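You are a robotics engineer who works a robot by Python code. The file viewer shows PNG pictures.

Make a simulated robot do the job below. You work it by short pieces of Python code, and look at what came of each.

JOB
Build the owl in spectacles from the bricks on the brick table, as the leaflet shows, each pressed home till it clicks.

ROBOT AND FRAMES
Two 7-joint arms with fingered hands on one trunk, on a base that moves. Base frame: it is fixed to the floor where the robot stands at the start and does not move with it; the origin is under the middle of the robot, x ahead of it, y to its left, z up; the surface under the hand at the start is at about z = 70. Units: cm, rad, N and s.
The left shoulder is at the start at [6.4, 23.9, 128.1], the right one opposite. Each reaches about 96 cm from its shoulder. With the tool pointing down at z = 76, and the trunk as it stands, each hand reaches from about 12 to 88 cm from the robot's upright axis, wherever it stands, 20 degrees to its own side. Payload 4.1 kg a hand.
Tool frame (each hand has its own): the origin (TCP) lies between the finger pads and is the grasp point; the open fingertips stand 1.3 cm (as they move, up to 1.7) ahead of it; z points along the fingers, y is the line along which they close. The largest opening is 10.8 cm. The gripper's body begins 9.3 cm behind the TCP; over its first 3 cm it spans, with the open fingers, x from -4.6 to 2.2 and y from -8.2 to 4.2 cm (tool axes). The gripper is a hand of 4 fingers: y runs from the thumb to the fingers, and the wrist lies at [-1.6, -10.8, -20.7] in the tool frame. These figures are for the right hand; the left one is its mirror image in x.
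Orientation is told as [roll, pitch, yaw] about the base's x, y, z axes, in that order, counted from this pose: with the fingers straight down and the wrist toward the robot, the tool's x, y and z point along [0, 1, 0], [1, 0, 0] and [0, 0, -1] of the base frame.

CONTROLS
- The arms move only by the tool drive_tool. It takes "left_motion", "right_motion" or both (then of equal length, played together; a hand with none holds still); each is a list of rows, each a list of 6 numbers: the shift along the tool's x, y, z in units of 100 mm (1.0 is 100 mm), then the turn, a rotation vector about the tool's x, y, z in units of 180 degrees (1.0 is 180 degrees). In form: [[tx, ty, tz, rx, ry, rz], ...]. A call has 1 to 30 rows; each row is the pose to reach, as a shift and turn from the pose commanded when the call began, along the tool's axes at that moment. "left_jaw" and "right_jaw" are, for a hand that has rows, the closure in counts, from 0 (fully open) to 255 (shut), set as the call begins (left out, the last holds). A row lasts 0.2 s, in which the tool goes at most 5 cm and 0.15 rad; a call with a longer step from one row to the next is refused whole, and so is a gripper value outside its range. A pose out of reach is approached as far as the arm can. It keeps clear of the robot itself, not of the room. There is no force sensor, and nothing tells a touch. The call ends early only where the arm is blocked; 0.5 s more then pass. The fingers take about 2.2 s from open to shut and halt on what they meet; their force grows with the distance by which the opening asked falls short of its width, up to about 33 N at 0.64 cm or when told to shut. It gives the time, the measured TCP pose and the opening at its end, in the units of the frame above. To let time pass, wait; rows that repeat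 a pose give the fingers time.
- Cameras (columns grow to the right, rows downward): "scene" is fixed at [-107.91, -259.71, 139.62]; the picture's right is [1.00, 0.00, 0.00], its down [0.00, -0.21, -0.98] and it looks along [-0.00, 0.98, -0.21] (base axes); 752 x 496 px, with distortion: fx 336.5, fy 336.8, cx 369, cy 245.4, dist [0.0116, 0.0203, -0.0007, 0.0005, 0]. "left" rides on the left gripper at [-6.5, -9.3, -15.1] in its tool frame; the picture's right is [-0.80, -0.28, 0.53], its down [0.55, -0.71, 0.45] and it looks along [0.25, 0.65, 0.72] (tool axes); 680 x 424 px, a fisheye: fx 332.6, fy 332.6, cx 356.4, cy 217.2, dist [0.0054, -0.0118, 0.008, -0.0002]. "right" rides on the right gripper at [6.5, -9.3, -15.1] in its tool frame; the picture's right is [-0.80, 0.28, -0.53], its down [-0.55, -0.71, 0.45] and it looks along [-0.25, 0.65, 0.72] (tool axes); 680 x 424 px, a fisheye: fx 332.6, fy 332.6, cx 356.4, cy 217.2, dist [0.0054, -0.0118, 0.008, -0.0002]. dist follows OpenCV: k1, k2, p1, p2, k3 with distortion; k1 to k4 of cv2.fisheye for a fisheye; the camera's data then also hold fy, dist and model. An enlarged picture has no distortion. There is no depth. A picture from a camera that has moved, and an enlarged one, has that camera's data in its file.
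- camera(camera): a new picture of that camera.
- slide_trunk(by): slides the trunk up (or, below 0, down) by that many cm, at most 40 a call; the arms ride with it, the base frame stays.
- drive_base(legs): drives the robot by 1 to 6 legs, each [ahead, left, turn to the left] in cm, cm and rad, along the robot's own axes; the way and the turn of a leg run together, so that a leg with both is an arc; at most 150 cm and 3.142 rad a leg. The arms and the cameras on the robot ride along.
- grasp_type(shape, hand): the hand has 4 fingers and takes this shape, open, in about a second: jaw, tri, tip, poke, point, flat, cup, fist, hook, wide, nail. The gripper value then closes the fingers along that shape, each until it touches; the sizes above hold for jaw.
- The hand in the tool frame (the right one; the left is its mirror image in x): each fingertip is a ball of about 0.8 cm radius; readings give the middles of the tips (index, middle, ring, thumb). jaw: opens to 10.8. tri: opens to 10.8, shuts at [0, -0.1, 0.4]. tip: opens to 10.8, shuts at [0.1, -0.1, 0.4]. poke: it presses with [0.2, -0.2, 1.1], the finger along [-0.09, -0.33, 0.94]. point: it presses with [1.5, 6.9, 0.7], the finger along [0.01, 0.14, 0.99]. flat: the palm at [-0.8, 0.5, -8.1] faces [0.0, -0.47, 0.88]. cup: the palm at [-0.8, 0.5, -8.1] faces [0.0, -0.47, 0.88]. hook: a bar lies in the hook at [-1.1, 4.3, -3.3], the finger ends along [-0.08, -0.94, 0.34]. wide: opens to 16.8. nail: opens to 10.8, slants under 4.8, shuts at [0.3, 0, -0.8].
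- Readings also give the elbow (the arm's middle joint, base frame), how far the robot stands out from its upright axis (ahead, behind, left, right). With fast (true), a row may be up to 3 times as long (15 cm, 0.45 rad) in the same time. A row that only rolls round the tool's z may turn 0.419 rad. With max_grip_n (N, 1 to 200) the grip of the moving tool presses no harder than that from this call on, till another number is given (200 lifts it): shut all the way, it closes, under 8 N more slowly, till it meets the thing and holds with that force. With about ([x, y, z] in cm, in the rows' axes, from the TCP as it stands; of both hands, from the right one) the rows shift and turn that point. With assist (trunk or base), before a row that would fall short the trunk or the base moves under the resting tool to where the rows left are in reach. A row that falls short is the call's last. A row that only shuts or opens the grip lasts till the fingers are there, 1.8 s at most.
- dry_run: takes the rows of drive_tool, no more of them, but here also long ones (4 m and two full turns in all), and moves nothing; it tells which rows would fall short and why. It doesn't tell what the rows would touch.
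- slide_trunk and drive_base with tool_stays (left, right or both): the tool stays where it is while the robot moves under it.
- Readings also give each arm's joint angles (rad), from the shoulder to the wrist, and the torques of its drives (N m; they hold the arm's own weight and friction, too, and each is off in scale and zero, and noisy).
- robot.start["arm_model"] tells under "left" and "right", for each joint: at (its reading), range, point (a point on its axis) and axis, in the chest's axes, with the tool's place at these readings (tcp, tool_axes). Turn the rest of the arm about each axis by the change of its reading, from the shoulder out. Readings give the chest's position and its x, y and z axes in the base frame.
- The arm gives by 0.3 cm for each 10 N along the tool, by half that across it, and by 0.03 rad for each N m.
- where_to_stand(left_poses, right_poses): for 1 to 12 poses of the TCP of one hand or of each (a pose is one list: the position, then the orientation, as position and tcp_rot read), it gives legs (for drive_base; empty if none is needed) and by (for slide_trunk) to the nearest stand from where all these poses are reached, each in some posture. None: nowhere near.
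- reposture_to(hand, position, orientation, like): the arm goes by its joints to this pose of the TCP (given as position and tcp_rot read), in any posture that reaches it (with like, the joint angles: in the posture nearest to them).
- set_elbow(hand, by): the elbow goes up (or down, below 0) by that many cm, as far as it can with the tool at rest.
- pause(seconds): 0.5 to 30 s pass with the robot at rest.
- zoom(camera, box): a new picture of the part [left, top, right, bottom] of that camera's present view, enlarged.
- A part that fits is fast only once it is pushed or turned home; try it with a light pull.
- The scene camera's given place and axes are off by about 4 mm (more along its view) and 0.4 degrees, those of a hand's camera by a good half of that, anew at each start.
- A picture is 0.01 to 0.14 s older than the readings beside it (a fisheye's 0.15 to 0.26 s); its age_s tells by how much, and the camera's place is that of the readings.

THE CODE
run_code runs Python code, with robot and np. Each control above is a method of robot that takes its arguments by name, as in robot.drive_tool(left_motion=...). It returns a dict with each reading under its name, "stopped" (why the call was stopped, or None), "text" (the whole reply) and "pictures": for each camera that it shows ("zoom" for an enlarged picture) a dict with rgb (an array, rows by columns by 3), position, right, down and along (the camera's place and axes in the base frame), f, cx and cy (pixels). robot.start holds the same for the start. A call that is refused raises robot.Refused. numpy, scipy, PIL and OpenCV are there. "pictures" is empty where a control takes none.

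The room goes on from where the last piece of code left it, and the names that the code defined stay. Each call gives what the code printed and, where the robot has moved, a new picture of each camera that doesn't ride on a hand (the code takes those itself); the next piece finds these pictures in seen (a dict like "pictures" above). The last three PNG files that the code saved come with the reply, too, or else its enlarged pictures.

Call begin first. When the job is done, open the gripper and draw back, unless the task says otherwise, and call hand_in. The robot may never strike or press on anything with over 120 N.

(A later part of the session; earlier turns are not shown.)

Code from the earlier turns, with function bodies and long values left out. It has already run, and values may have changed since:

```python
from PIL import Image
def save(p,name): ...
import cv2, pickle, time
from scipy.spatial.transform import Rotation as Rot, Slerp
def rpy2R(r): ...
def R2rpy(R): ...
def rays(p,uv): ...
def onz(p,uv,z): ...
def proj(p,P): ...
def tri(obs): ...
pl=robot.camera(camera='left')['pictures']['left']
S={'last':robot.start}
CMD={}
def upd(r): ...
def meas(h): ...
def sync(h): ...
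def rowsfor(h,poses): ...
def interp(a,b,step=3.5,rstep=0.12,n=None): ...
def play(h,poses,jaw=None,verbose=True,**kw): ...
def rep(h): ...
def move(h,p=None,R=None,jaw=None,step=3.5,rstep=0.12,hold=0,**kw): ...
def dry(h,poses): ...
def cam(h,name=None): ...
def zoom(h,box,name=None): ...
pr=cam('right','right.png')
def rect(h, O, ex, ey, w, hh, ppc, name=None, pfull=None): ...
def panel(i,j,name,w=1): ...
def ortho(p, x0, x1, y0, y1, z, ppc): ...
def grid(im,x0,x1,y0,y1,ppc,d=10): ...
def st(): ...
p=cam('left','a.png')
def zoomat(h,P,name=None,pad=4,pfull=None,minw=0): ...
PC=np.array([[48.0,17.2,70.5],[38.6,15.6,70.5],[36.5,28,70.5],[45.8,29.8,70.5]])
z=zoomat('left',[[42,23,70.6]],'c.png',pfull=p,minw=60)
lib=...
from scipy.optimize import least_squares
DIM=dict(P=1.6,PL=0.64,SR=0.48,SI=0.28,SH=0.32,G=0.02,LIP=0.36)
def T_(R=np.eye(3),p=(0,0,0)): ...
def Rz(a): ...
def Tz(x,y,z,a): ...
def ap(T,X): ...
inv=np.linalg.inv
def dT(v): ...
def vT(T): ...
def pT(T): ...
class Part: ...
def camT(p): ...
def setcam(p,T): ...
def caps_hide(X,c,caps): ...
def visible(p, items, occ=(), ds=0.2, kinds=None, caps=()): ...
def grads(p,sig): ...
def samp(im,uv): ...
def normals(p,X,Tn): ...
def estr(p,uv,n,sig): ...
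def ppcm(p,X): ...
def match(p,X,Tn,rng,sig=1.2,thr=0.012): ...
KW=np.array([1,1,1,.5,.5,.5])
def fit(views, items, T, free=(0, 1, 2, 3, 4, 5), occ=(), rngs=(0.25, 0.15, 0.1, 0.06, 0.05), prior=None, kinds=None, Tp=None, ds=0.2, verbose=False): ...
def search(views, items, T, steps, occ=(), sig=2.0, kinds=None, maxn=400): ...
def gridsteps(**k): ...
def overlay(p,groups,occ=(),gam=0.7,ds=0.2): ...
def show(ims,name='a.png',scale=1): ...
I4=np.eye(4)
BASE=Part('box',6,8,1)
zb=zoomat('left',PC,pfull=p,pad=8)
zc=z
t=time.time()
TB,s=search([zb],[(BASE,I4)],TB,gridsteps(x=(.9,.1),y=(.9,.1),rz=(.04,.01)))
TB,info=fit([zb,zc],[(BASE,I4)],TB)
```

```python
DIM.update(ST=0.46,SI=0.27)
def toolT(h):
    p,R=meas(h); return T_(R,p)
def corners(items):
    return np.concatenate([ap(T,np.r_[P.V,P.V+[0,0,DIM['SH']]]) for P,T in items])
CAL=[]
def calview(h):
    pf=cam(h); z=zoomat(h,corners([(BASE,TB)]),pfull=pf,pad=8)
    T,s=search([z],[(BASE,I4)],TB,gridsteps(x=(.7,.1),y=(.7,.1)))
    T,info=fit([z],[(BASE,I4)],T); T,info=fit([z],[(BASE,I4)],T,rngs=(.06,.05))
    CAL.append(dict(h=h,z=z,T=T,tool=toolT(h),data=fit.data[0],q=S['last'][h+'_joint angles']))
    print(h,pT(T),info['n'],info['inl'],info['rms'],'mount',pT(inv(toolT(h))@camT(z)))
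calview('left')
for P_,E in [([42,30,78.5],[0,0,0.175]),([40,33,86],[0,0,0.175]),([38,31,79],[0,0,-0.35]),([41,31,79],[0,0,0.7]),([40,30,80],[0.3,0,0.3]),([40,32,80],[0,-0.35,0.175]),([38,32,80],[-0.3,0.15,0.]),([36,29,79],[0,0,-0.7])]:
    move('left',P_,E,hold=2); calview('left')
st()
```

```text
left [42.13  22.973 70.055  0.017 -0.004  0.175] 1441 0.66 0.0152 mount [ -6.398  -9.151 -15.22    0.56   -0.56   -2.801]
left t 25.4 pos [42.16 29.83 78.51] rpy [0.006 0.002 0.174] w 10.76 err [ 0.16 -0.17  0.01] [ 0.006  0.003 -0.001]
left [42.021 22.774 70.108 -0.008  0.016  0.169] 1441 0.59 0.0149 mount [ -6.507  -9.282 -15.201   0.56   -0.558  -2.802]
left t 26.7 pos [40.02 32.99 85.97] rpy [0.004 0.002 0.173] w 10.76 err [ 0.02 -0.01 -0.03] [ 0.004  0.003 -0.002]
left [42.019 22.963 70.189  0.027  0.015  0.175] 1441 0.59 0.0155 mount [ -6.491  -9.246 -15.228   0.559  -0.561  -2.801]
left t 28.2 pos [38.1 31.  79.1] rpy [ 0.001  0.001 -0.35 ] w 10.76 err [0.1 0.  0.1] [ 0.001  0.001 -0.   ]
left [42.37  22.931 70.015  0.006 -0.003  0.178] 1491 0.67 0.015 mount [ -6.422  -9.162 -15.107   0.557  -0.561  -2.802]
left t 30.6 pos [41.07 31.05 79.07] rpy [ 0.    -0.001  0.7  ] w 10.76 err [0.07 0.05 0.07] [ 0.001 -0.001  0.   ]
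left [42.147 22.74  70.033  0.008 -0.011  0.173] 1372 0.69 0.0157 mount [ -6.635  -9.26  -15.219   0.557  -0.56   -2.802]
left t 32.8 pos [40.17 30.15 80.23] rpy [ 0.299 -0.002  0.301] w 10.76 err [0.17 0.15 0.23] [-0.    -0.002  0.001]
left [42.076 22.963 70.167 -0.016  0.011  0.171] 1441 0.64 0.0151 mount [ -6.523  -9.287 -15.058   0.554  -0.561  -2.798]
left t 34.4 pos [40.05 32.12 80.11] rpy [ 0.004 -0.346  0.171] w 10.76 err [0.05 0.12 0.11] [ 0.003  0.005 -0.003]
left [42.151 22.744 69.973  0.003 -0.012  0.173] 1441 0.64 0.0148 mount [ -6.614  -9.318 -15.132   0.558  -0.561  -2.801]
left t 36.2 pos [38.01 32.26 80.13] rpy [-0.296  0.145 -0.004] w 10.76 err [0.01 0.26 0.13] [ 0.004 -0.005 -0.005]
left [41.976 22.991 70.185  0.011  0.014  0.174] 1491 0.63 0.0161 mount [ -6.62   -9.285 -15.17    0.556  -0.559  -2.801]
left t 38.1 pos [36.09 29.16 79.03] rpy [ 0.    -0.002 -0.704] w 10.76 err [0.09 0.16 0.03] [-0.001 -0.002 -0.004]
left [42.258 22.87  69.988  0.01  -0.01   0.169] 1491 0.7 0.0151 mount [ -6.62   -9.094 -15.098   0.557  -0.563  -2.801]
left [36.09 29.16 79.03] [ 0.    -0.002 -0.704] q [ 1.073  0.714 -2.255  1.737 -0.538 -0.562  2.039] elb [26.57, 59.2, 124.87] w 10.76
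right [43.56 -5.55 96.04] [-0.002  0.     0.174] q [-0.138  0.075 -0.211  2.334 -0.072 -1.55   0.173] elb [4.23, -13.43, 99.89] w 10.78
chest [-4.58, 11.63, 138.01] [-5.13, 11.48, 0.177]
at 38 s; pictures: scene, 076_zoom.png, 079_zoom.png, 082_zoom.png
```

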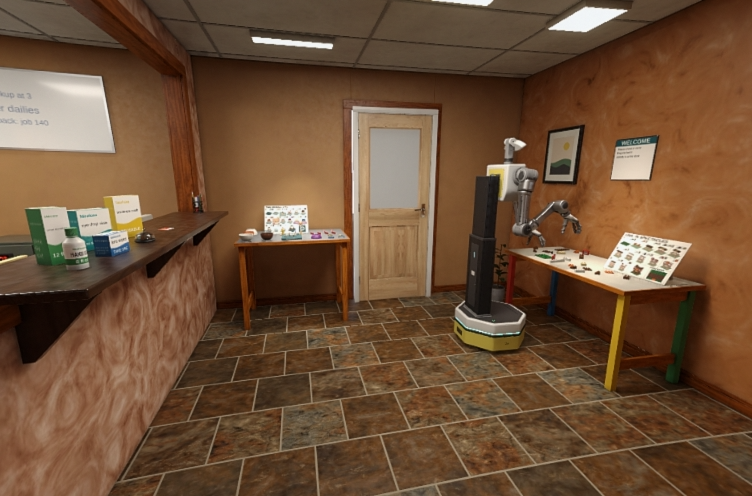

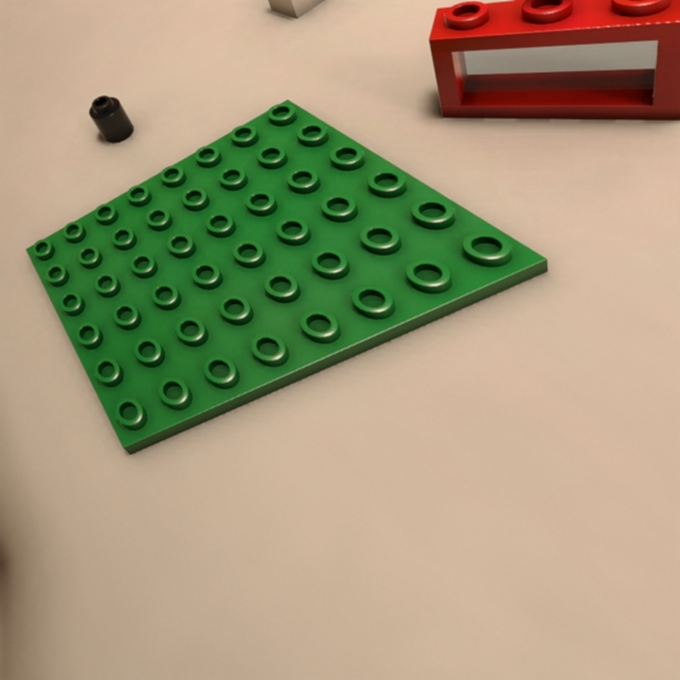

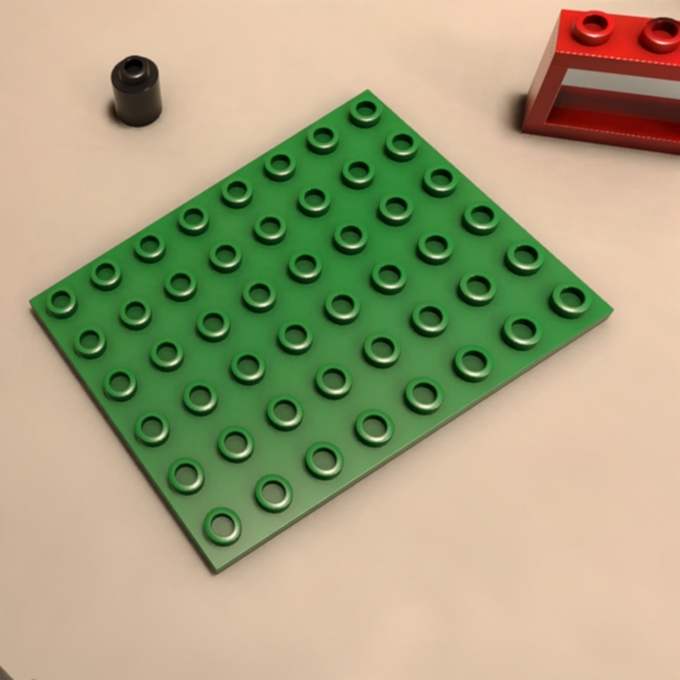

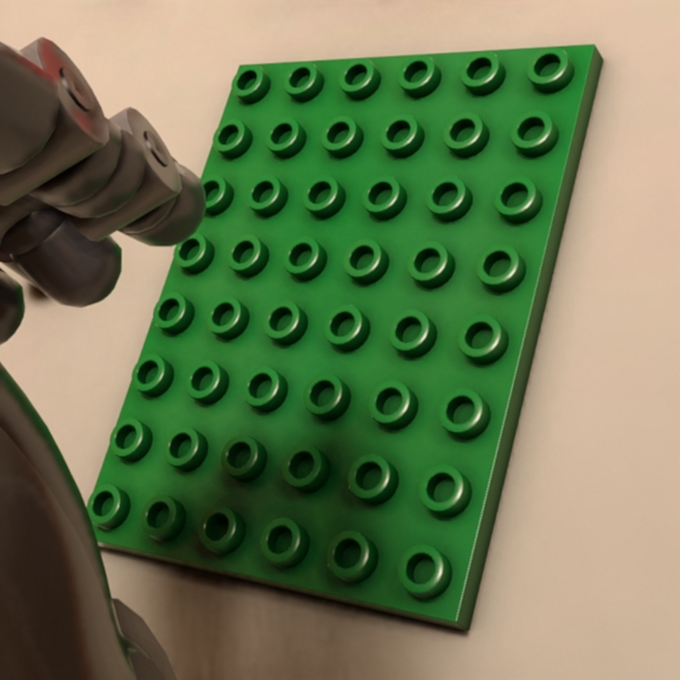

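```python
def tiny(): Image.new('RGB',(8,8)).save('t.png')
FULL={'left':pl,'right':pr}
def predwin(pf,box):
    b=np.array(box,float); t=np.linspace(0,1,5)
    uv=np.array([(b[0]+(b[2]-b[0])*a,b[1]+(b[3]-b[1])*c) for a in t for c in t])
    d=rays(pf,uv)@np.array([pf['right'],pf['down'],pf['along']]).T; n=d[:,:2]/d[:,2:]
    lo,hi=n.min(0),n.max(0); c=(lo+hi)/2; w=(hi-lo).max()/2; return c,w
def zoomat(h,P,name=None,pad=0.3,pfull=None,minw=0.14):
    pf=cam(h) if pfull is None else pfull
    M=np.array([pf['right'],pf['down'],pf['along']]); d=(np.atleast_2d(P)-pf['position'])@M.T; n=d[:,:2]/d[:,2:]
    lo,hi=n.min(0),n.max(0); c=(lo+hi)/2; w=max((hi-lo).max()/2+pad/d[:,2].mean(),minw)
    u0=proj(pf,pf['position']+np.r_[c,1]@M)[0]
    def f(x):
        cc,ww=predwin(pf,[x[0]-x[2],x[1]-x[2],x[0]+x[2],x[1]+x[2]]); return np.r_[cc-c,ww-w]
    x=least_squares(f,[u0[0],u0[1],w*200]).x
    box=[max(0,x[0]-x[2]),max(0,x[1]-x[2]),min(680,x[0]+x[2]),min(424,x[1]+x[2])]
    return zoom(h,box,name)
def calview(h):
    pf=cam(h); z=zoomat(h,corners([(BASE,TB)]),pfull=pf,pad=.6)
    T,s=search([z],[(BASE,I4)],TB,gridsteps(x=(.7,.1),y=(.7,.1)))
    T,info=fit([z],[(BASE,I4)],T); T,info=fit([z],[(BASE,I4)],T,rngs=(.06,.05))
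    CAL.append(dict(h=h,z=z,T=T,tool=toolT(h),cmd=T_(CMD[h][1],CMD[h][0]),data=fit.data[0],q=S['last'][h+'_joint angles']))
    print(h,pT(T),info['n'],info['inl'],info['rms'],'mount',pT(inv(toolT(h))@camT(z)))
move('left',[40,45,88],[0,0,0.175])
poses=[([44,12,86],[0,0,0.175]),([43,15,80],[0,0,0.175]),([40,14,80],[0,0,0.6]),([38,16,80],[0,0,1.0]),([44,14,80],[0,0,-0.3]),([43,15,81],[-0.3,0,0.1]),([43,13,81],[0,-0.35,0.175]),([41,13,81],[0.3,0.15,0.3]),([44,15,79],[0,0,0.175])]
print(dry('right',poses))
for P_,E in poses:
    move('right',P_,E,hold=2); calview('right')
st()
show([overlay(CAL[-1]['z'],[[(BASE,CAL[-1]['T'])]])])
```

```text
left t 40.7 pos [39.98 44.97 88.07] rpy [-0.003  0.002  0.173] w 10.76 err [-0.02 -0.03  0.07] [-0.003  0.001 -0.002]
every row is in reach
right fingertips at the last pose, as now bent (base frame): [[49.9, 16.9, 78.9], [50.3, 15.0, 78.9], [50.6, 13.2, 79.2], [38.1, 13.2, 79.0]]
right t 42.5 pos [44.01 11.91 86.25] rpy [-0.004  0.     0.174] w 10.78 err [ 0.01 -0.09  0.25] [-0.004 -0.001 -0.001]
right [42.223 22.929 70.08  -0.017  0.008  0.17 ] 1441 0.63 0.015 mount [  6.62   -9.355 -15.177   0.558   0.562   2.803]
right t 43.5 pos [42.95 15.08 80.07] rpy [0.001 0.001 0.173] w 10.78 err [-0.05  0.08  0.07] [ 0.001  0.001 -0.002]
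right [42.19  22.982 69.867 -0.012 -0.     0.169] 1441 0.65 0.0149 mount [  6.425  -9.453 -15.194   0.558   0.562   2.8  ]
right t 44.9 pos [39.96 13.97 80.16] rpy [0.002 0.    0.601] w 10.78 err [-0.04 -0.03  0.16] [0.002 0.001 0.001]
right [42.173 22.943 69.752 -0.004 -0.001  0.172] 1491 0.71 0.0147 mount [  6.494  -9.427 -15.097   0.559   0.562   2.804]
right t 46.1 pos [38.01 16.01 80.28] rpy [0.001 0.002 0.995] w 10.78 err [0.01 0.01 0.28] [-0.001  0.002 -0.005]
right [41.966 22.999 69.828 -0.006  0.008  0.174] 1491 0.73 0.0157 mount [  6.512  -9.434 -14.965   0.556   0.562   2.8  ]
right t 48.9 pos [43.99 13.95 80.39] rpy [ 0.002  0.    -0.295] w 10.78 err [-0.01 -0.05  0.39] [ 0.002 -0.001  0.005]
right [42.342 22.707 69.704  0.007 -0.009  0.175] 1441 0.67 0.0157 mount [  6.39   -9.165 -14.887   0.554   0.56    2.799]
right t 50.3 pos [43.   14.88 81.14] rpy [-0.3   -0.001  0.101] w 10.78 err [ 0.   -0.12  0.14] [ 0.    -0.001  0.001]
right [42.219 22.813 69.866  0.01   0.016  0.178] 1441 0.6 0.0148 mount [  6.465  -9.31  -15.188   0.558   0.559   2.802]
right t 51.9 pos [43.08 13.02 81.09] rpy [ 0.004 -0.35   0.176] w 10.78 err [0.08 0.02 0.09] [0.004 0.001 0.002]
right [42.299 22.941 69.895 -0.002 -0.009  0.172] 1441 0.67 0.0152 mount [  6.495  -9.35  -15.246   0.555   0.562   2.799]
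right t 53.6 pos [41.12 12.91 81.28] rpy [0.302 0.15  0.303] w 10.78 err [ 0.12 -0.09  0.28] [0.002 0.001 0.003]
right [42.283 23.036 69.812 -0.005  0.003  0.173] 1491 0.67 0.0142 mount [  6.493  -9.325 -15.049   0.556   0.561   2.8  ]
right t 54.9 pos [43.95 14.93 79.32] rpy [ 0.006 -0.003  0.172] w 10.78 err [-0.05 -0.07  0.32] [ 0.006 -0.002 -0.003]
right [42.303 22.94  69.985 -0.005  0.001  0.171] 1441 0.63 0.0141 mount [  6.566  -9.182 -15.148   0.555   0.562   2.802]
left [39.94 44.98 88.07] [-0.003  0.002  0.173] q [ 1.075  1.061 -2.11   2.047 -0.091 -0.984  2.18 ] elb [19.83, 67.96, 131.41] w 10.76
right [43.95 14.93 79.32] [ 0.006 -0.003  0.172] q [ 0.267  0.37  -1.14   1.686 -0.239 -1.236  1.323] elb [19.6, -19.49, 102.99] w 10.78
chest [-4.59, 11.59, 137.99] [-5.13, 11.48, 0.177]
at 55 s; pictures: scene, a.png
```

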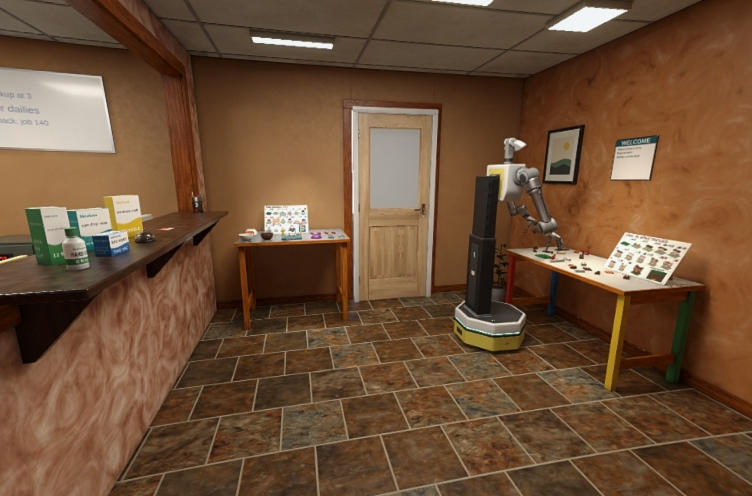

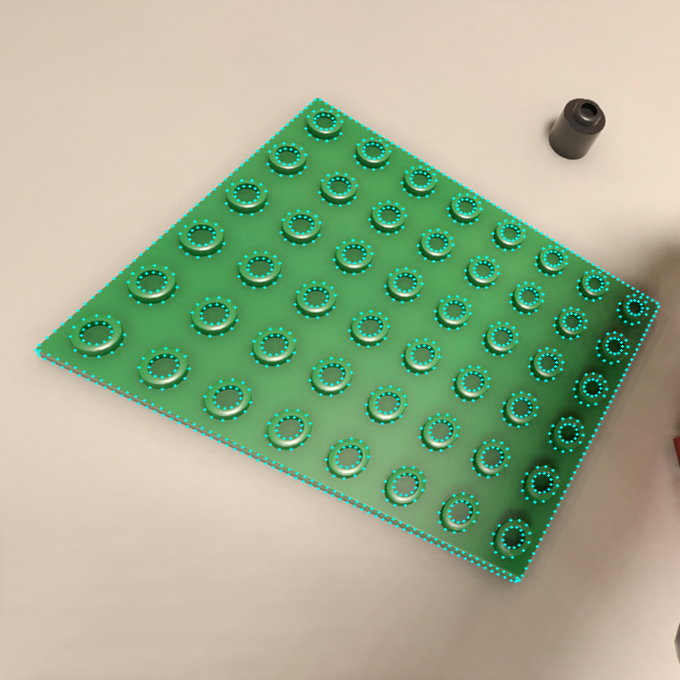

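```python
def dimJ(X,K):
    # derivative of local points wrt [SI,ST,SR,SH_in,SH_out,G,PLtop]
    D=np.zeros((len(X),3,7)); d=X[:,None,:2]-BASE.studs[None]; i=np.argmin((d**2).sum(2),1); e=d[np.arange(len(X)),i]; e/=np.linalg.norm(e,axis=1)[:,None]
    for k,col in ((2,0),(5,0),(3,1),(4,2)): D[K==k,:2,col]=e[K==k]
    D[(K==2)|(K==5),2,3]=1; D[K==3,2,4]=1
    b=K<2; D[b&(np.abs(np.abs(X[:,0])-BASE.a)<1e-4),0,5]=-np.sign(X[b&(np.abs(np.abs(X[:,0])-BASE.a)<1e-4),0])
    m=b&(np.abs(np.abs(X[:,1])-BASE.b)<1e-4); D[m,1,5]=-np.sign(X[m,1])
    D[X[:,2]>BASE.H-1e-4,2,6]=1
    return D
# extra high-zoom tiles from the present right view
def tiles(h,T):
    pf=cam(h); return [zoomat(h,ap(T,[[x+a,y+b,0.8] for a in (-2.4,2.4) for b in (-3.2,3.2)]),pfull=pf,pad=.3) for x in (-2.4,2.4) for y in (-3.2,3.2)]
tl=tiles('right',CAL[-1]['T'])
T,info=fit(tl,[(BASE,I4)],CAL[-1]['T'],rngs=(.1,.06,.05)); print(pT(T),info)
sets=[(c['T'],[c['data']]) for c in CAL]+[(T,fit.data)]
def solve_dims(sets):
    n=len(sets); x=np.zeros(6*n+7)
    for it in range(6):
        A=np.zeros((len(x),len(x)));b=np.zeros(len(x))
        for i,(T,ds) in enumerate(sets):
            for p,X,q,nn,w,k,K in ds:
                D=dimJ(X,K); idx=np.r_[6*i:6*i+6,6*n:6*n+7]
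                f=lambda v:((proj(p,ap(T@dT(v[:6]),X+D@v[6:]))-q)*nn).sum(1)/k
                v=x[idx]; r=f(v); J=np.array([(f(v+e*1e-4)-r)/1e-4 for e in np.eye(13)]).T; ww=w/(1+(r/0.02)**2)*(k/40)**2
                A[np.ix_(idx,idx)]+=J.T@(J*ww[:,None]); b[idx]+=J.T@(ww*r)
        x-=np.linalg.solve(A,b)
    return x[6*n:]
print(DIM); print('all',solve_dims(sets)); print('tiles',solve_dims(sets[-1:]))
show([overlay(t_,[[(BASE,T)]]) for t_ in tl[:2]])
```

```text
[42.286 22.932 70.053 -0.013  0.006  0.17 ] {'n': 2471, 'inl': 0.78, 'rms': 0.015, 'sd': array([0.007, 0.004, 0.017, 0.003, 0.003, 0.001])}
{'P': 1.6, 'PL': 0.64, 'SR': 0.48, 'SI': 0.27, 'SH': 0.32, 'G': 0.02, 'LIP': 0.36, 'ST': 0.46}
all [ 0.025  0.003 -0.01   0.078  0.067  0.01  -0.028]
tiles [ 0.021  0.007 -0.002  0.055  0.043  0.015  0.083]
at 55 s; pictures: a.png
```

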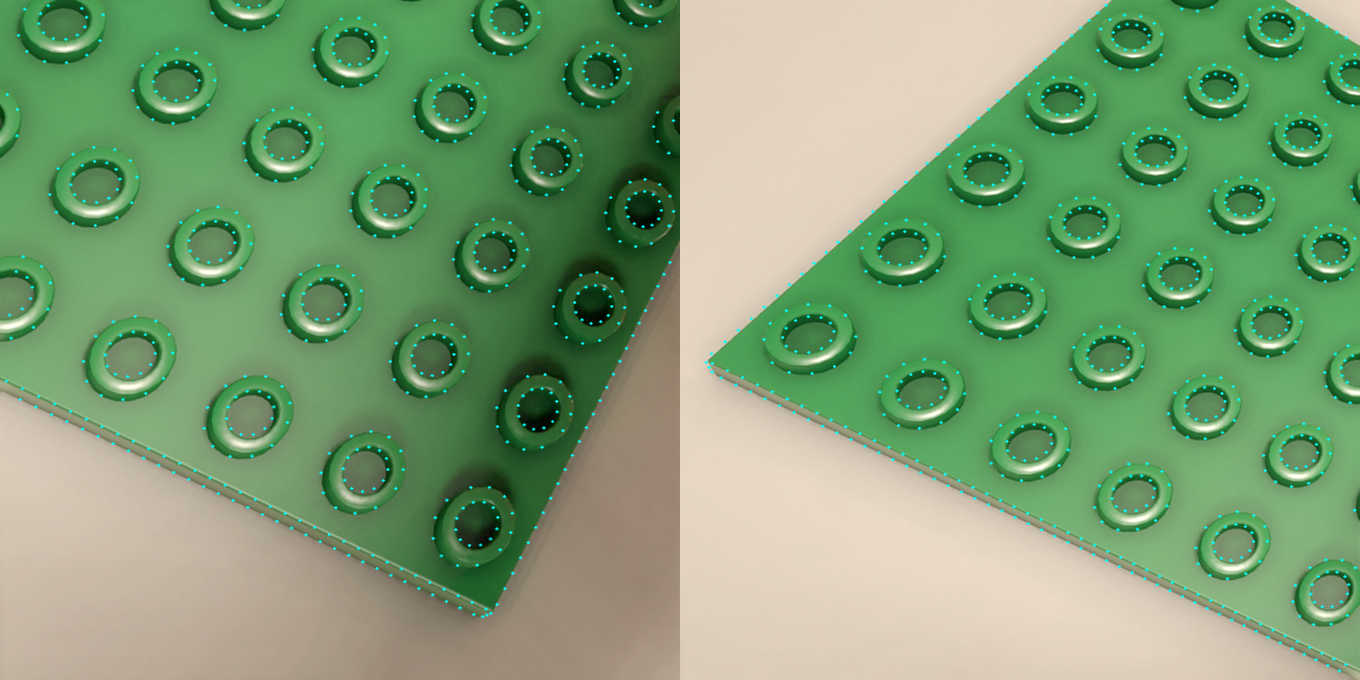

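```python
DIM.update(SI=0.295,ST=0.46,SR=0.475,SH=0.395,G=0.03); BASE=Part('box',6,8,1)
for it in range(2):
    for c in CAL:
        c['T'],c['info']=fit([c['z']],[(BASE,I4)],c['T'],rngs=(.1,.06,.05)); c['data']=fit.data[0]
    T,info=fit(tl,[(BASE,I4)],T,rngs=(.1,.06,.05)); sets=[(c['T'],[c['data']]) for c in CAL]+[(T,fit.data)]
    d=solve_dims(sets); print(d,info)
    DIM['SI']+=d[0];DIM['ST']+=d[1];DIM['SR']+=d[2];DIM['SH']+=(2*d[3]+d[4])/3;DIM['G']+=d[5]; BASE=Part('box',6,8,1)
print(DIM)
for c in CAL: print(c['h'],pT(c['T']),c['info']['inl'],c['info']['rms'])
tiny()
```

```text
[ 0.005  0.007 -0.005  0.006 -0.003  0.    -0.028] {'n': 2472, 'inl': 0.97, 'rms': 0.0107, 'sd': array([0.005, 0.003, 0.012, 0.002, 0.002, 0.001])}
[ 0.     0.009 -0.001  0.003 -0.021 -0.    -0.031] {'n': 2471, 'inl': 0.97, 'rms': 0.0097, 'sd': array([0.005, 0.003, 0.012, 0.002, 0.002, 0.001])}
{'P': 1.6, 'PL': 0.64, 'SR': np.float64(0.46895498698181), 'SI': np.float64(0.30045271301354415), 'SH': np.float64(0.3930966159080954), 'G': np.float64(0.029974137029889384), 'LIP': 0.36, 'ST': np.float64(0.4762085518274788)}
left [42.111 22.983 70.044  0.001  0.001  0.172] 0.87 0.011
left [42.03  22.746 70.059 -0.001  0.003  0.172] 0.86 0.0109
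left [42.029 22.971 70.095  0.006  0.009  0.172] 0.85 0.0115
left [42.348 22.935 70.006  0.     0.003  0.176] 0.88 0.0124
left [42.13  22.736 70.15  -0.004  0.008  0.173] 0.87 0.0127
left [42.085 22.952 70.096 -0.001  0.005  0.174] 0.89 0.0114
left [42.108 22.743 69.944  0.     0.002  0.173] 0.81 0.0147
left [42.001 22.983 70.082  0.001  0.002  0.172] 0.86 0.0105
left [42.253 22.862 69.932  0.003 -0.001  0.166] 0.88 0.0117
right [42.233 22.915 70.004  0.004  0.001  0.173] 0.89 0.0116
right [42.19  22.966 69.833  0.008 -0.001  0.173] 0.88 0.0106
right [42.153 22.933 69.75   0.002 -0.     0.173] 0.89 0.01
right [41.968 23.012 69.763  0.005  0.008  0.176] 0.87 0.0101
right [42.339 22.719 69.76   0.006  0.001  0.175] 0.86 0.0132
right [42.225 22.827 69.815  0.004  0.004  0.176] 0.87 0.0109
right [42.269 22.933 69.879  0.003 -0.001  0.174] 0.88 0.0111
right [42.277 23.018 69.811  0.005  0.002  0.175] 0.86 0.0109
right [42.292 22.93  69.996  0.003  0.     0.172] 0.89 0.0113
at 55 s; pictures: t.png
```

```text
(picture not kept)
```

```python
DIM.update(SI=0.30,ST=0.465,SR=0.47,SH=0.40,G=0.03); BASE=Part('box',6,8,1)
def meanT(Ts): return T_(Rot.from_matrix([T[:3,:3] for T in Ts]).mean().as_matrix(),np.mean([T[:3,3] for T in Ts],0))
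MN={h:meanT([inv(c['tool'])@camT(c['z']) for c in CAL if c['h']==h]) for h in ('left','right')}
print({h:pT(MN[h]) for h in MN})
def he_res(x,src,ret=False):
    Tb=Tz(*x[:4]); s=1+x[4]; out=[]
    for c in CAL:
        X=dT(x[5:11] if c['h']=='left' else x[11:17])
        Tcp=inv(camT(c['z']))@c['T']; Tcp[:3,3]*=s
        tool_true=Tb@inv(Tcp)@inv(MN[c['h']]@X)
        for sname in src:
            obs=c['tool'] if sname=='tool' else camT(c['z'])@inv(MN[c['h']])
            e=np.r_[obs[:3,3]-tool_true[:3,3],Rot.from_matrix(obs[:3,:3]@tool_true[:3,:3].T).as_rotvec()]
            out.append(e)
    out=np.array(out)
    if ret: return out
    return np.r_[(out/[.07,.07,.07,.003,.003,.003]).ravel(),x[5:17]/([.2,.2,.2,.004,.004,.004]*2),x[4]/0.02]
for src in (['tool'],['cam'],['tool','cam']):
    o=least_squares(he_res,np.r_[42.2,22.9,70,.173,np.zeros(13)],args=(src,)); e=he_res(o.x,src,True)
    print(src,o.x[:5],o.x[5:11],o.x[11:],'\n sd',e.std(0), np.sqrt(np.diag(inv(o.jac.T@o.jac)))[:11])
print(e[:12]); tiny()
```

```text
{'left': array([ -6.536,  -9.232, -15.159,   0.558,  -0.56 ,  -2.801]), 'right': array([  6.495,  -9.333, -15.106,   0.557,   0.561,   2.801])}
['tool'] [42.195 22.818 69.938  0.171  0.002] [ 0.092  0.037  0.034  0.004 -0.001 -0.001] [-0.001  0.003 -0.194 -0.002  0.005 -0.   ] 
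 sd [0.059 0.073 0.086 0.002 0.003 0.002] [0.044 0.044 0.089 0.002 0.003 0.061 0.058 0.073 0.001 0.001 0.002]
['cam'] [42.194 22.726 69.925  0.17   0.004] [ 0.143 -0.001 -0.023  0.004 -0.    -0.   ] [ 0.065  0.061 -0.224 -0.002  0.005  0.   ] 
 sd [0.069 0.069 0.077 0.002 0.003 0.002] [0.044 0.044 0.089 0.002 0.003 0.061 0.058 0.073 0.001 0.001 0.002]
['tool', 'cam'] [42.192 22.767 69.932  0.17   0.003] [ 0.113  0.022 -0.006  0.004 -0.     0.   ] [ 0.03   0.03  -0.224 -0.003  0.006  0.   ] 
 sd [0.067 0.071 0.081 0.002 0.003 0.002] [0.032 0.032 0.065 0.002 0.002 0.046 0.043 0.056 0.001 0.001 0.001]
[[-0.104 -0.033 -0.065  0.001 -0.001  0.001]
 [-0.009  0.092  0.004  0.    -0.003 -0.   ]
 [-0.059 -0.088 -0.028  0.001  0.     0.   ]
 [-0.091 -0.114  0.001 -0.002 -0.001 -0.   ]
 [ 0.042 -0.043  0.017  0.004  0.007  0.001]
 [ 0.037  0.003  0.096  0.004  0.006  0.   ]
 [ 0.051 -0.09   0.011 -0.003 -0.     0.003]
 [ 0.158  0.016 -0.034 -0.003 -0.001  0.004]
 [ 0.054  0.05   0.012 -0.004  0.003  0.   ]
 [ 0.076 -0.049  0.064 -0.004  0.004  0.002]
 [ 0.086  0.095  0.125 -0.002 -0.001  0.002]
 [-0.015  0.122  0.019 -0.002  0.002  0.001]]
at 55 s; pictures: t.png
```

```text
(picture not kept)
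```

```python
XC={'left':dT(o.x[5:11]),'right':dT(o.x[11:17])}; MT={h:MN[h]@XC[h] for h in MN}; ZT=69.95
TB=Tz(42.19,22.77,ZT,0.171)
def fixp(p,h):
    T=meanT([camT(p)@XC[h],toolT(h)@MT[h]]); q=setcam(p,T); q['h']=h; q['tool']=T@inv(MT[h]); return q
def cam(h,name=None):
    p=robot.camera(camera=h)['pictures'][h]
    if name: save(p,name)
    return fixp(p,h) if h!='scene' else p
def zoom(h,box,name=None):
    p=robot.zoom(camera=h,box=[int(round(b)) for b in box])['pictures']['zoom']
    if name: save(p,name)
    return fixp(p,h) if h!='scene' else p
def shape(h,s):
    r=upd(robot.grasp_type(shape=s,hand=h)); return r
def jaw(h,j,n=1,**kw):
    r=play(h,[CMD[h]]*n,jaw=j,verbose=False,**kw); return r[h+'_width'],np.array(r[h+'_fingertips'])
move('right',[42,8,80],[-0.0,0,0.7])
move('left',[48,30,84],[0,0,0.175])
pf=cam('right','a.png')
ims=[]
for s in ('tri','tip','nail'):
    shape('left',s)
    for j in (0,100,140,180,220,255):
        w,f=jaw('left',j); print(s,j,w,f.tolist())
        if j==180: ims.append(zoomat('right',ap(toolT('left'),[[0,-5,2],[0,5,2],[0,-4,-10],[0,5,-10]]))['rgb'])
show(ims,'b.png',0.75)
```

```text
right t 56.5 pos [42.05  7.91 80.21] rpy [ 0.002 -0.002  0.701] w 10.78 err [ 0.05 -0.09  0.21] [ 0.003 -0.     0.001]
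left t 57.9 pos [48.05 29.84 84.11] rpy [0.001 0.003 0.176] w 10.76 err [ 0.05 -0.16  0.11] [0.    0.003 0.001]
tri 0 10.52 [[-0.98, 6.1, 0.46], [0.95, 6.17, 0.38], [2.69, -0.78, -5.97], [0.7, -6.1, 0.17]]
tri 100 6.47 [[-0.97, 4.05, 0.37], [1.01, 4.06, 0.37], [2.69, -0.78, -5.97], [0.5, -4.03, 0.32]]
tri 140 4.82 [[-0.9, 3.15, 0.44], [0.96, 3.24, 0.38], [2.65, -0.66, -6.01], [0.31, -2.95, 0.25]]
tri 180 3.06 [[-0.93, 2.25, 0.35], [0.93, 2.34, 0.4], [2.65, -0.66, -6.01], [0.12, -2.38, 0.26]]
tri 220 1.51 [[-0.9, 1.48, 0.38], [0.88, 1.49, 0.44], [2.65, -0.66, -6.01], [0.0, -1.58, 0.21]]
tri 255 0.0 [[-0.94, 0.4, 0.38], [0.87, 0.11, 0.16], [2.72, -0.68, -6.19], [-0.19, -0.31, 0.22]]
tip 0 10.4 [[0.08, 6.1, 0.26], [0.98, -0.4, -4.94], [2.7, -0.67, -6.0], [0.68, -6.16, 0.22]]
tip 100 6.58 [[0.04, 4.0, 0.41], [1.03, -0.42, -5.06], [2.73, -0.78, -6.03], [0.42, -4.09, 0.25]]
tip 140 4.79 [[0.02, 3.24, 0.42], [1.03, -0.42, -5.06], [2.73, -0.78, -6.03], [0.33, -3.14, 0.29]]
tip 180 2.95 [[-0.01, 2.23, 0.42], [0.93, -0.43, -5.12], [2.73, -0.78, -6.03], [0.08, -2.29, 0.34]]
tip 220 1.47 [[-0.15, 1.34, 0.44], [0.93, -0.43, -5.12], [2.73, -0.78, -6.03], [0.0, -1.37, 0.35]]
tip 255 0.0 [[-0.15, 0.4, 0.46], [0.95, -0.41, -5.29], [2.64, -0.74, -6.17], [-0.19, -0.42, 0.26]]
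nail 0 10.24 [[0.0, 6.11, 0.33], [0.88, -0.44, -5.09], [2.69, -0.79, -5.99], [0.66, -6.15, 0.13]]
nail 100 6.54 [[0.04, 3.95, 0.08], [0.93, -0.43, -5.1], [2.69, -0.79, -5.99], [0.43, -3.92, -0.01]]
nail 140 4.88 [[-0.14, 3.15, -0.63], [0.93, -0.43, -5.1], [2.69, -0.79, -5.99], [0.24, -3.21, -0.85]]
nail 180 3.28 [[-0.08, 2.31, -0.81], [0.93, -0.43, -5.1], [2.73, -0.79, -5.84], [0.11, -2.54, -0.82]]
nail 220 1.31 [[-0.25, 1.36, -0.81], [0.91, -0.37, -5.02], [2.71, -0.81, -5.99], [-0.09, -1.4, -0.95]]
nail 255 0.0 [[-0.34, 0.33, -0.84], [0.92, -0.41, -5.41], [2.7, -0.61, -6.2], [-0.27, -0.49, -1.04]]
at 83 s; pictures: scene, a.png, b.png
```

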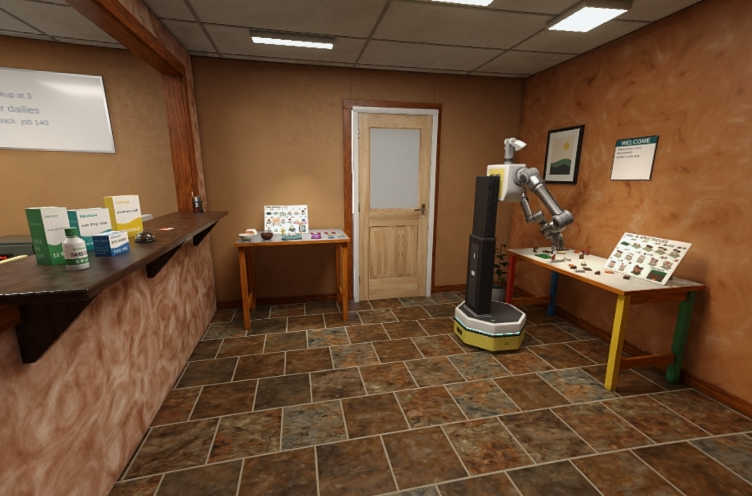

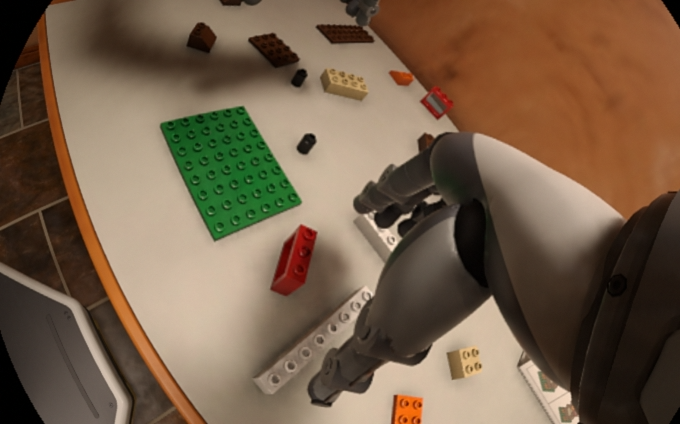

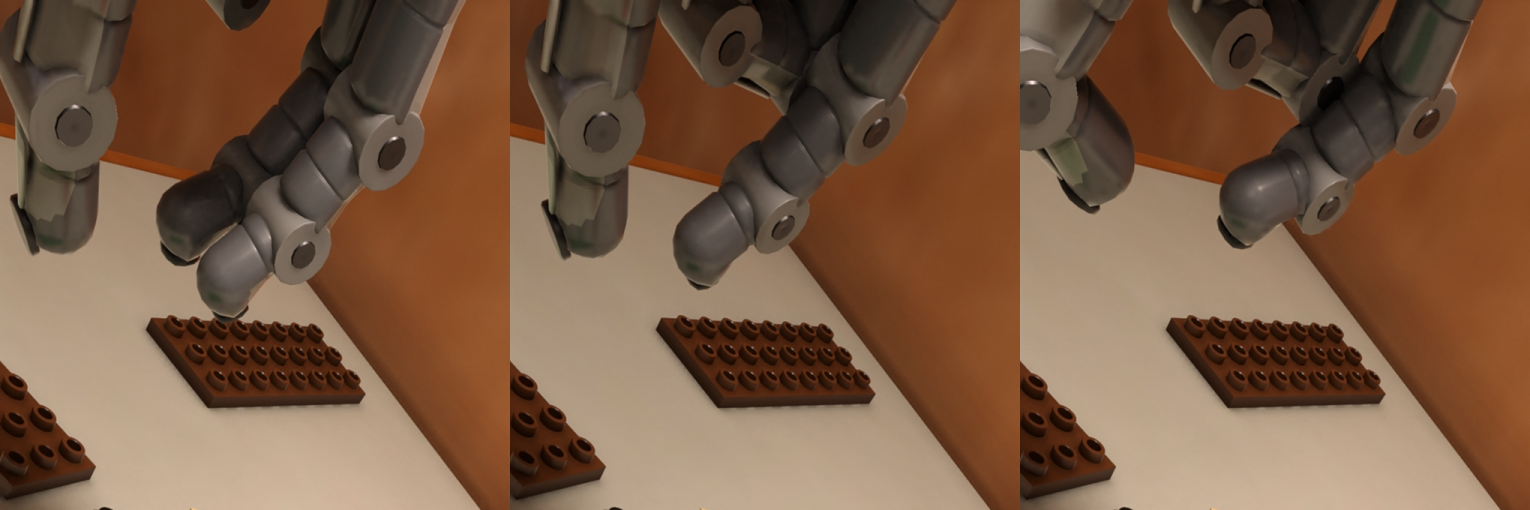

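```python
def lookR(h,R,cpos,target,px):
    d=rays(dict(FULL[h],right=np.array([1.,0,0]),down=np.array([0,1.,0]),along=np.array([0,0,1.])),[px])[0]
    a=R@MT[h][:3,:3]@d; b=np.array(target,float)-cpos; b/=np.linalg.norm(b)
    ax=np.cross(a,b); ang=np.arctan2(np.linalg.norm(ax),a@b)
    R2=Rot.from_rotvec(ax/np.linalg.norm(ax)*ang).as_matrix()@R
    return np.array(cpos)-R2@MT[h][:3,3],R2
move('left',[46,30,82],[-0.35,0,-0.3])
P_,R_=lookR('right',rpy2R([0,0,0.9]),np.array([36,4,96.]),[46,29,85],(240,170)); print(P_,R2rpy(R_),dry('right',[(P_,R_)]))
move('right',P_,R_)
def side(xo=0,ppc=34):
    T=toolT('left'); O=ap(T,[xo,-7,-11]); im,z=rect('right',O,T[:3,1],T[:3,2],15,13.5,ppc)
    im=((im/255.)**.7*255).astype(np.uint8)
    for y in range(-7,8): cv2.line(im,((y+7)*ppc,0),((y+7)*ppc,999),(0,0,255) if y else (255,0,0),1) if y%2==0 else None
    for zz in range(-10,3,2): cv2.line(im,(0,(zz+11)*ppc),(999,(zz+11)*ppc),(0,0,255) if zz else (255,0,0),1)
    return im
ims=[]
for s,j in (('nail',180),('tip',220),('tip',140)):
    if S['last']['left_shape']!=s: shape('left',s)
    print(s,jaw('left',j)); ims.append(side())
show(ims,'a.png')
ims=[]
shape('left','tri'); print(jaw('left',180)); ims.append(side())
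print(jaw('left',255)); ims.append(side())
shape('left','poke'); print(S['last']['left_fingertips']); ims.append(side())
show(ims,'b.png')
```

```text
left t 84.3 pos [46.05 30.12 82.11] rpy [-0.345 -0.002 -0.302] w 0.0 err [0.05 0.12 0.11] [ 0.004 -0.003 -0.002]
[48.692 14.504 86.293] [ 0.173 -0.495  0.923] every row is in reach
right fingertips at the last pose, as now bent (base frame): [[51.2, 19.4, 89.2], [52.9, 18.4, 89.0], [54.3, 17.3, 89.1], [46.1, 9.9, 83.4]]
right t 86.0 pos [48.8  14.54 86.53] rpy [ 0.176 -0.498  0.919] w 10.78 err [0.108 0.036 0.237] [ 0.004  0.001 -0.003]
nail (3.21, array([[-0.08,  2.43, -0.7 ],
       [ 0.93, -0.39, -5.03],
       [ 2.78, -0.81, -5.97],
       [-0.02, -2.41, -0.86]]))
tip (1.54, array([[-0.11,  1.28,  0.41],
       [ 0.93, -0.39, -5.03],
       [ 2.67, -0.7 , -5.97],
       [ 0.  , -1.4 ,  0.33]]))
tip (4.54, array([[ 0.02,  3.23,  0.51],
       [ 0.93, -0.39, -5.03],
       [ 2.65, -0.77, -5.98],
       [ 0.31, -3.15,  0.28]]))
(3.29, array([[-0.96,  2.21,  0.44],
       [ 0.88,  2.26,  0.42],
       [ 2.72, -0.73, -6.05],
       [ 0.06, -2.43,  0.31]]))
(0.0, array([[-1.03,  0.39,  0.43],
       [ 0.9 ,  0.36,  0.38],
       [ 2.72, -0.73, -6.05],
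       [-0.16, -0.67,  0.35]]))
[[-0.2, 0.37, 0.39], [0.99, -0.41, -4.65], [2.74, -0.81, -5.51], [-0.58, -0.1, -4.32]]
at 98 s; pictures: scene, a.png, b.png
```

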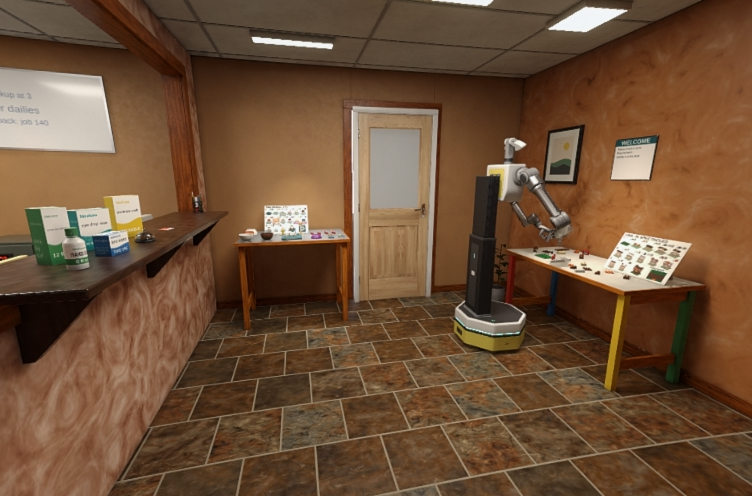

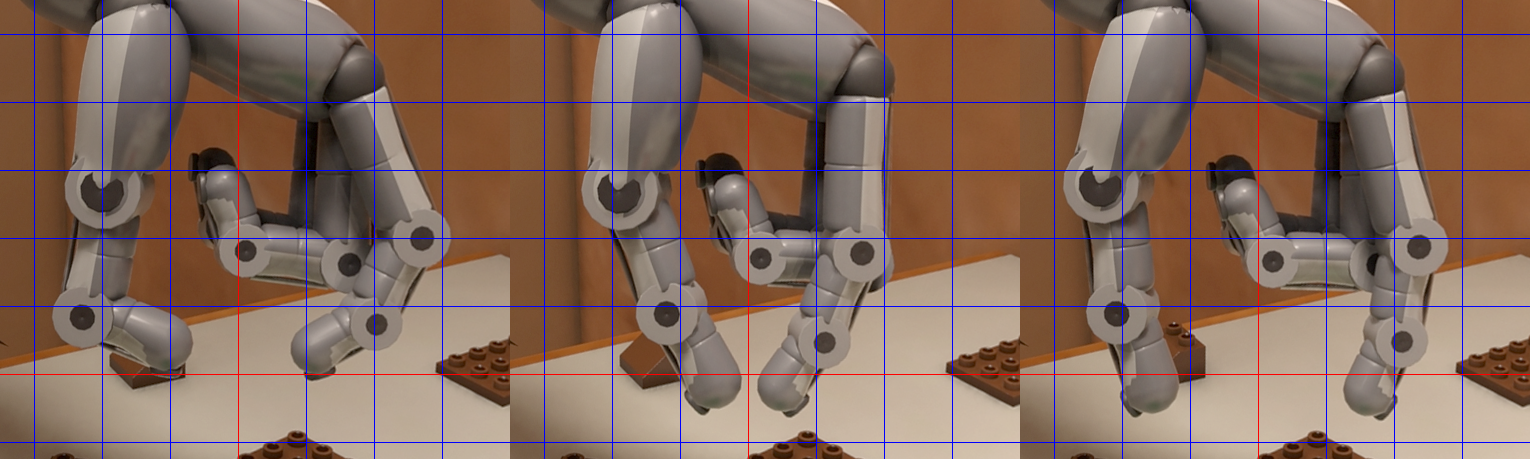

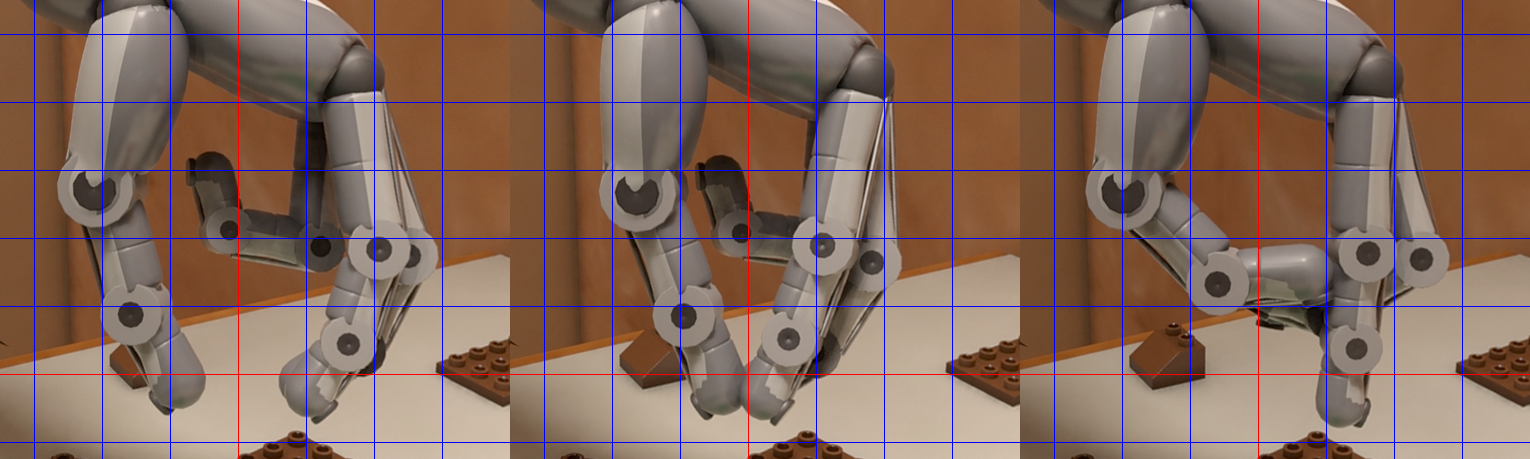

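```python
def pause(s=0.5): return upd(robot.pause(seconds=s))
ims=[]
pause(); print(S['last']['left_fingertips']); ims.append(side())
shape('left','tri'); print(jaw('left',180)); pause(); print(S['last']['left_width'],S['last']['left_fingertips']); ims.append(side())
shape('left','tip'); print(jaw('left',220)); pause(); print(S['last']['left_width'],S['last']['left_fingertips']); ims.append(side())
show(ims,'b.png')
```

```text
[[-0.29, -0.03, 0.34], [1.0, -0.39, -5.14], [2.73, -0.77, -5.96], [-0.56, -0.32, -4.4]]
(3.07, array([[-1.05,  2.16,  0.42],
       [ 0.83,  2.12,  0.25],
       [ 2.65, -0.71, -6.19],
       [ 0.08, -1.99,  0.26]]))
3.16 [[-1.06, 2.25, 0.36], [0.9, 2.42, 0.39], [2.69, -0.76, -5.85], [0.12, -2.47, 0.32]]
(1.17, array([[-0.05,  1.3 ,  0.37],
       [ 0.95, -0.41, -5.1 ],
       [ 2.7 , -0.81, -5.97],
       [-0.04, -1.37,  0.33]]))
1.34 [[0.01, 1.46, 0.46], [0.85, -0.41, -4.97], [2.7, -0.81, -5.97], [0.05, -1.58, 0.31]]
at 106 s; pictures: scene, b.png
```

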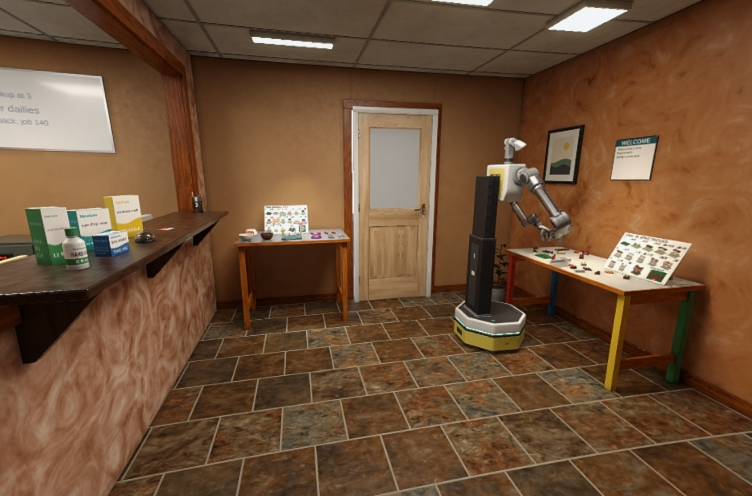

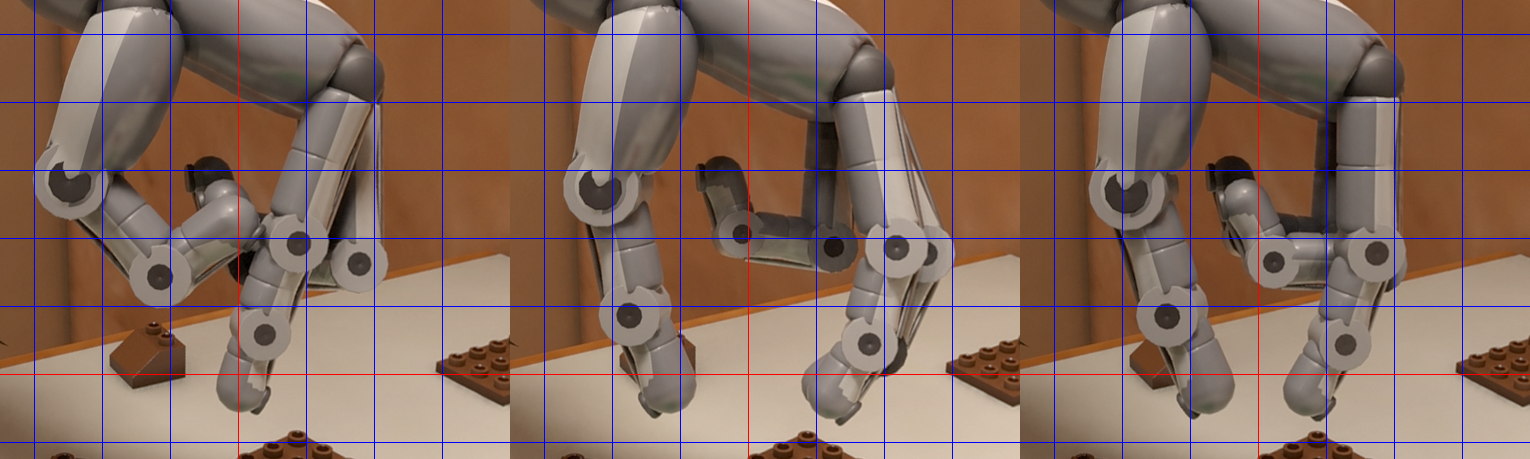

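```python
lib2=r'''
def handcaps(h,T=None,grow=0.1):
    r=S['last']; f=np.array(r[h+'_fingertips']); sh=r[h+'_shape']; sx=1 if h=='right' else -1
    T=toolT(h) if T is None else T; ch=[]
    nail=(sh=='nail' and f[3,2]<-0.3)
    t=f[3]
    if t[2]>-3:
        ip=t+([0,-2.2,-0.9] if nail else [0,-1.1*min(1,max(0.2,(t[1]+6.5)/4)),-2.0])
        ch.append([(t,.85),(ip,.98),(np.array([-.5*sx,-4.3+(ip[1]+3.5)*.35,-5.4]),1.3),(np.array([-.5*sx,-3.2,-8.]),1.8),(np.array([-.5*sx,-3.2,-11]),2.0)])
    else:
        ch.append([(t,.85),(np.array([0,-2.3,-2.9]),.98),(np.array([0,-5,-5.5]),1.3),(np.array([-.5*sx,-3.6,-8.]),1.8),(np.array([-.5*sx,-3.2,-11]),2.0)])
    for i in range(3):
        t=f[i]; kn=np.array([[1.3,-.9,-2.8][i]*sx,3.2,-8.8])
        if t[2]>-3:
            s=min(1,max(0.1,(6.5-t[1])/4))
            dip=t+([0,1.7,-0.7] if nail else [0,1.1*s,-1.3]); pip=t+([0,3.0,-3.2] if nail else [0,2.1*s,-4.1])
        else: dip=t+[0,.8,1.7]; pip=t+[0,3.7,1.9]
        ch.append([(t,.8),(dip,.8),(pip,.9),(kn,1.0)])
    ch.append([(np.array([0,3,-9.]),1.3),(np.array([0,-3,-12.]),2.3),(np.array([-1.3*sx,-9,-18.]),3.5)])
    ch.append([(np.array([-2.6*sx,3,-9.]),1.3),(np.array([-2.6*sx,-3,-12.]),2.3)])
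    out=[]
    for c in ch:
        for (a,ra),(b,rb) in zip(c[:-1],c[1:]):
            n=max(2,int(np.linalg.norm(b-a)/(0.6*min(ra,rb))))
            for k in range(n+1): out.append((ap(T,a+(b-a)*k/n),ra+(rb-ra)*k/n+grow))
    return out
def view(h,P,pad=0.5,minw=0.14):
    z=zoomat(h,P,pad=pad,minw=minw)
    o='left' if h=='right' else 'right'
    z['caps']=handcaps(h,z['tool'])+handcaps(o); return z
def drawcaps(im,p):
    for o,r in p['caps']:
        d=(o-p['position'])@p['along']
        if d>3:
            u=proj(p,o)[0]; cv2.circle(im,(int(u[0]),int(u[1])),int(r*p['f']/d),(255,255,255),1)
    return im
def locate(h,name,rng=1.0,yr=0.2,extra=()):
    P,T=LOOSE[name]; z=view(h,corners([(P,T)]),pad=rng+.3); vs=[z]+list(extra)
    T=Tz(T[0,3],T[1,3],ZT,pT(T)[5])
    T,s=search(vs,[(P,I4)],T,gridsteps(x=(rng,.1),y=(rng,.1),rz=(yr,.04)) if P.kind!='round' else gridsteps(x=(rng,.05),y=(rng,.05)),maxn=200)
    T,info=fit(vs,[(P,I4)],T,free=(0,1,2,5) if P.kind!='round' else (0,1,2),prior=[9,9,.05,1,1,1],rngs=(.15,.1,.06,.05))
    LOOSE[name]=(P,T); print(name,pT(T),info['n'],info['inl'],info['rms'])
    return overlay(z,[[(P,T)]])
def J(w): return float(np.clip(255*(1-w/10.8),0,255))
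'''
open('lib2.py','w').write(lib2); exec(lib2)
PL23=Part('box',3,2,1); B26=Part('box',2,6,3); B24=Part('box',2,4,3); B22=Part('box',2,2,3); SL=Part('slope',2,2,3)
PL34=Part('box',3,4,1); B18=Part('box',1,8,3); B14=Part('box',1,4,3); RND=Part('round',1,1,3); WIN=Part('box',1,3,6); PL38=Part('box',3,8,1)
LOOSE={'oA':(PL23,Tz(48.1,-5.7,ZT,0.93)),'oB':(PL23,Tz(63.8,-24,ZT,-0.3))}
move('left',[40,42,86],[0,0,0.175])
shape('right','tri'); jaw('right',J(6.2))
move('right',[48,-5.7,86],[0,0,0.93]); move('right',[48,-6.7,77],[0,0,0.93]); pause()
pf=cam('right','b.png')
im=locate('right','oA'); z=view('right',ap(toolT('right'),[[0,-6,2],[0,6,2]]),pad=2)
show([im,drawcaps(z['rgb'].copy(),z)]); st()
```

```text
left t 107.9 pos [39.97 42.04 86.13] rpy [-0.002 -0.004  0.173] w 1.34 err [-0.03  0.04  0.13] [-0.001 -0.004 -0.002]
right t 112.6 pos [48.06 -5.59 86.12] rpy [ 0.002 -0.006  0.928] w 6.1 err [0.06 0.11 0.12] [ 0.006 -0.002 -0.002]
right t 114.3 pos [48.03 -6.74 77.32] rpy [ 0.002 -0.006  0.928] w 6.1 err [ 0.03 -0.04  0.32] [ 0.006 -0.002 -0.002]
oA [48.039 -5.681 70.005  0.     0.     0.891] 267 1.0 0.013
left [40.15 41.98 86.16] [-0.001 -0.004  0.173] q [ 1.025  0.976 -2.079  2.016 -0.087 -1.049  2.182] elb [20.61, 66.6, 128.7] w 1.34
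right [48.03 -6.74 77.32] [ 0.002 -0.006  0.928] q [ 0.473  1.023 -1.44   1.658  0.096 -0.246  0.915] elb [26.31, -37.52, 118.7] w 6.1
chest [-4.47, 11.44, 137.96] [-5.13, 11.48, 0.177]
at 115 s; pictures: scene, b.png, a.png
```

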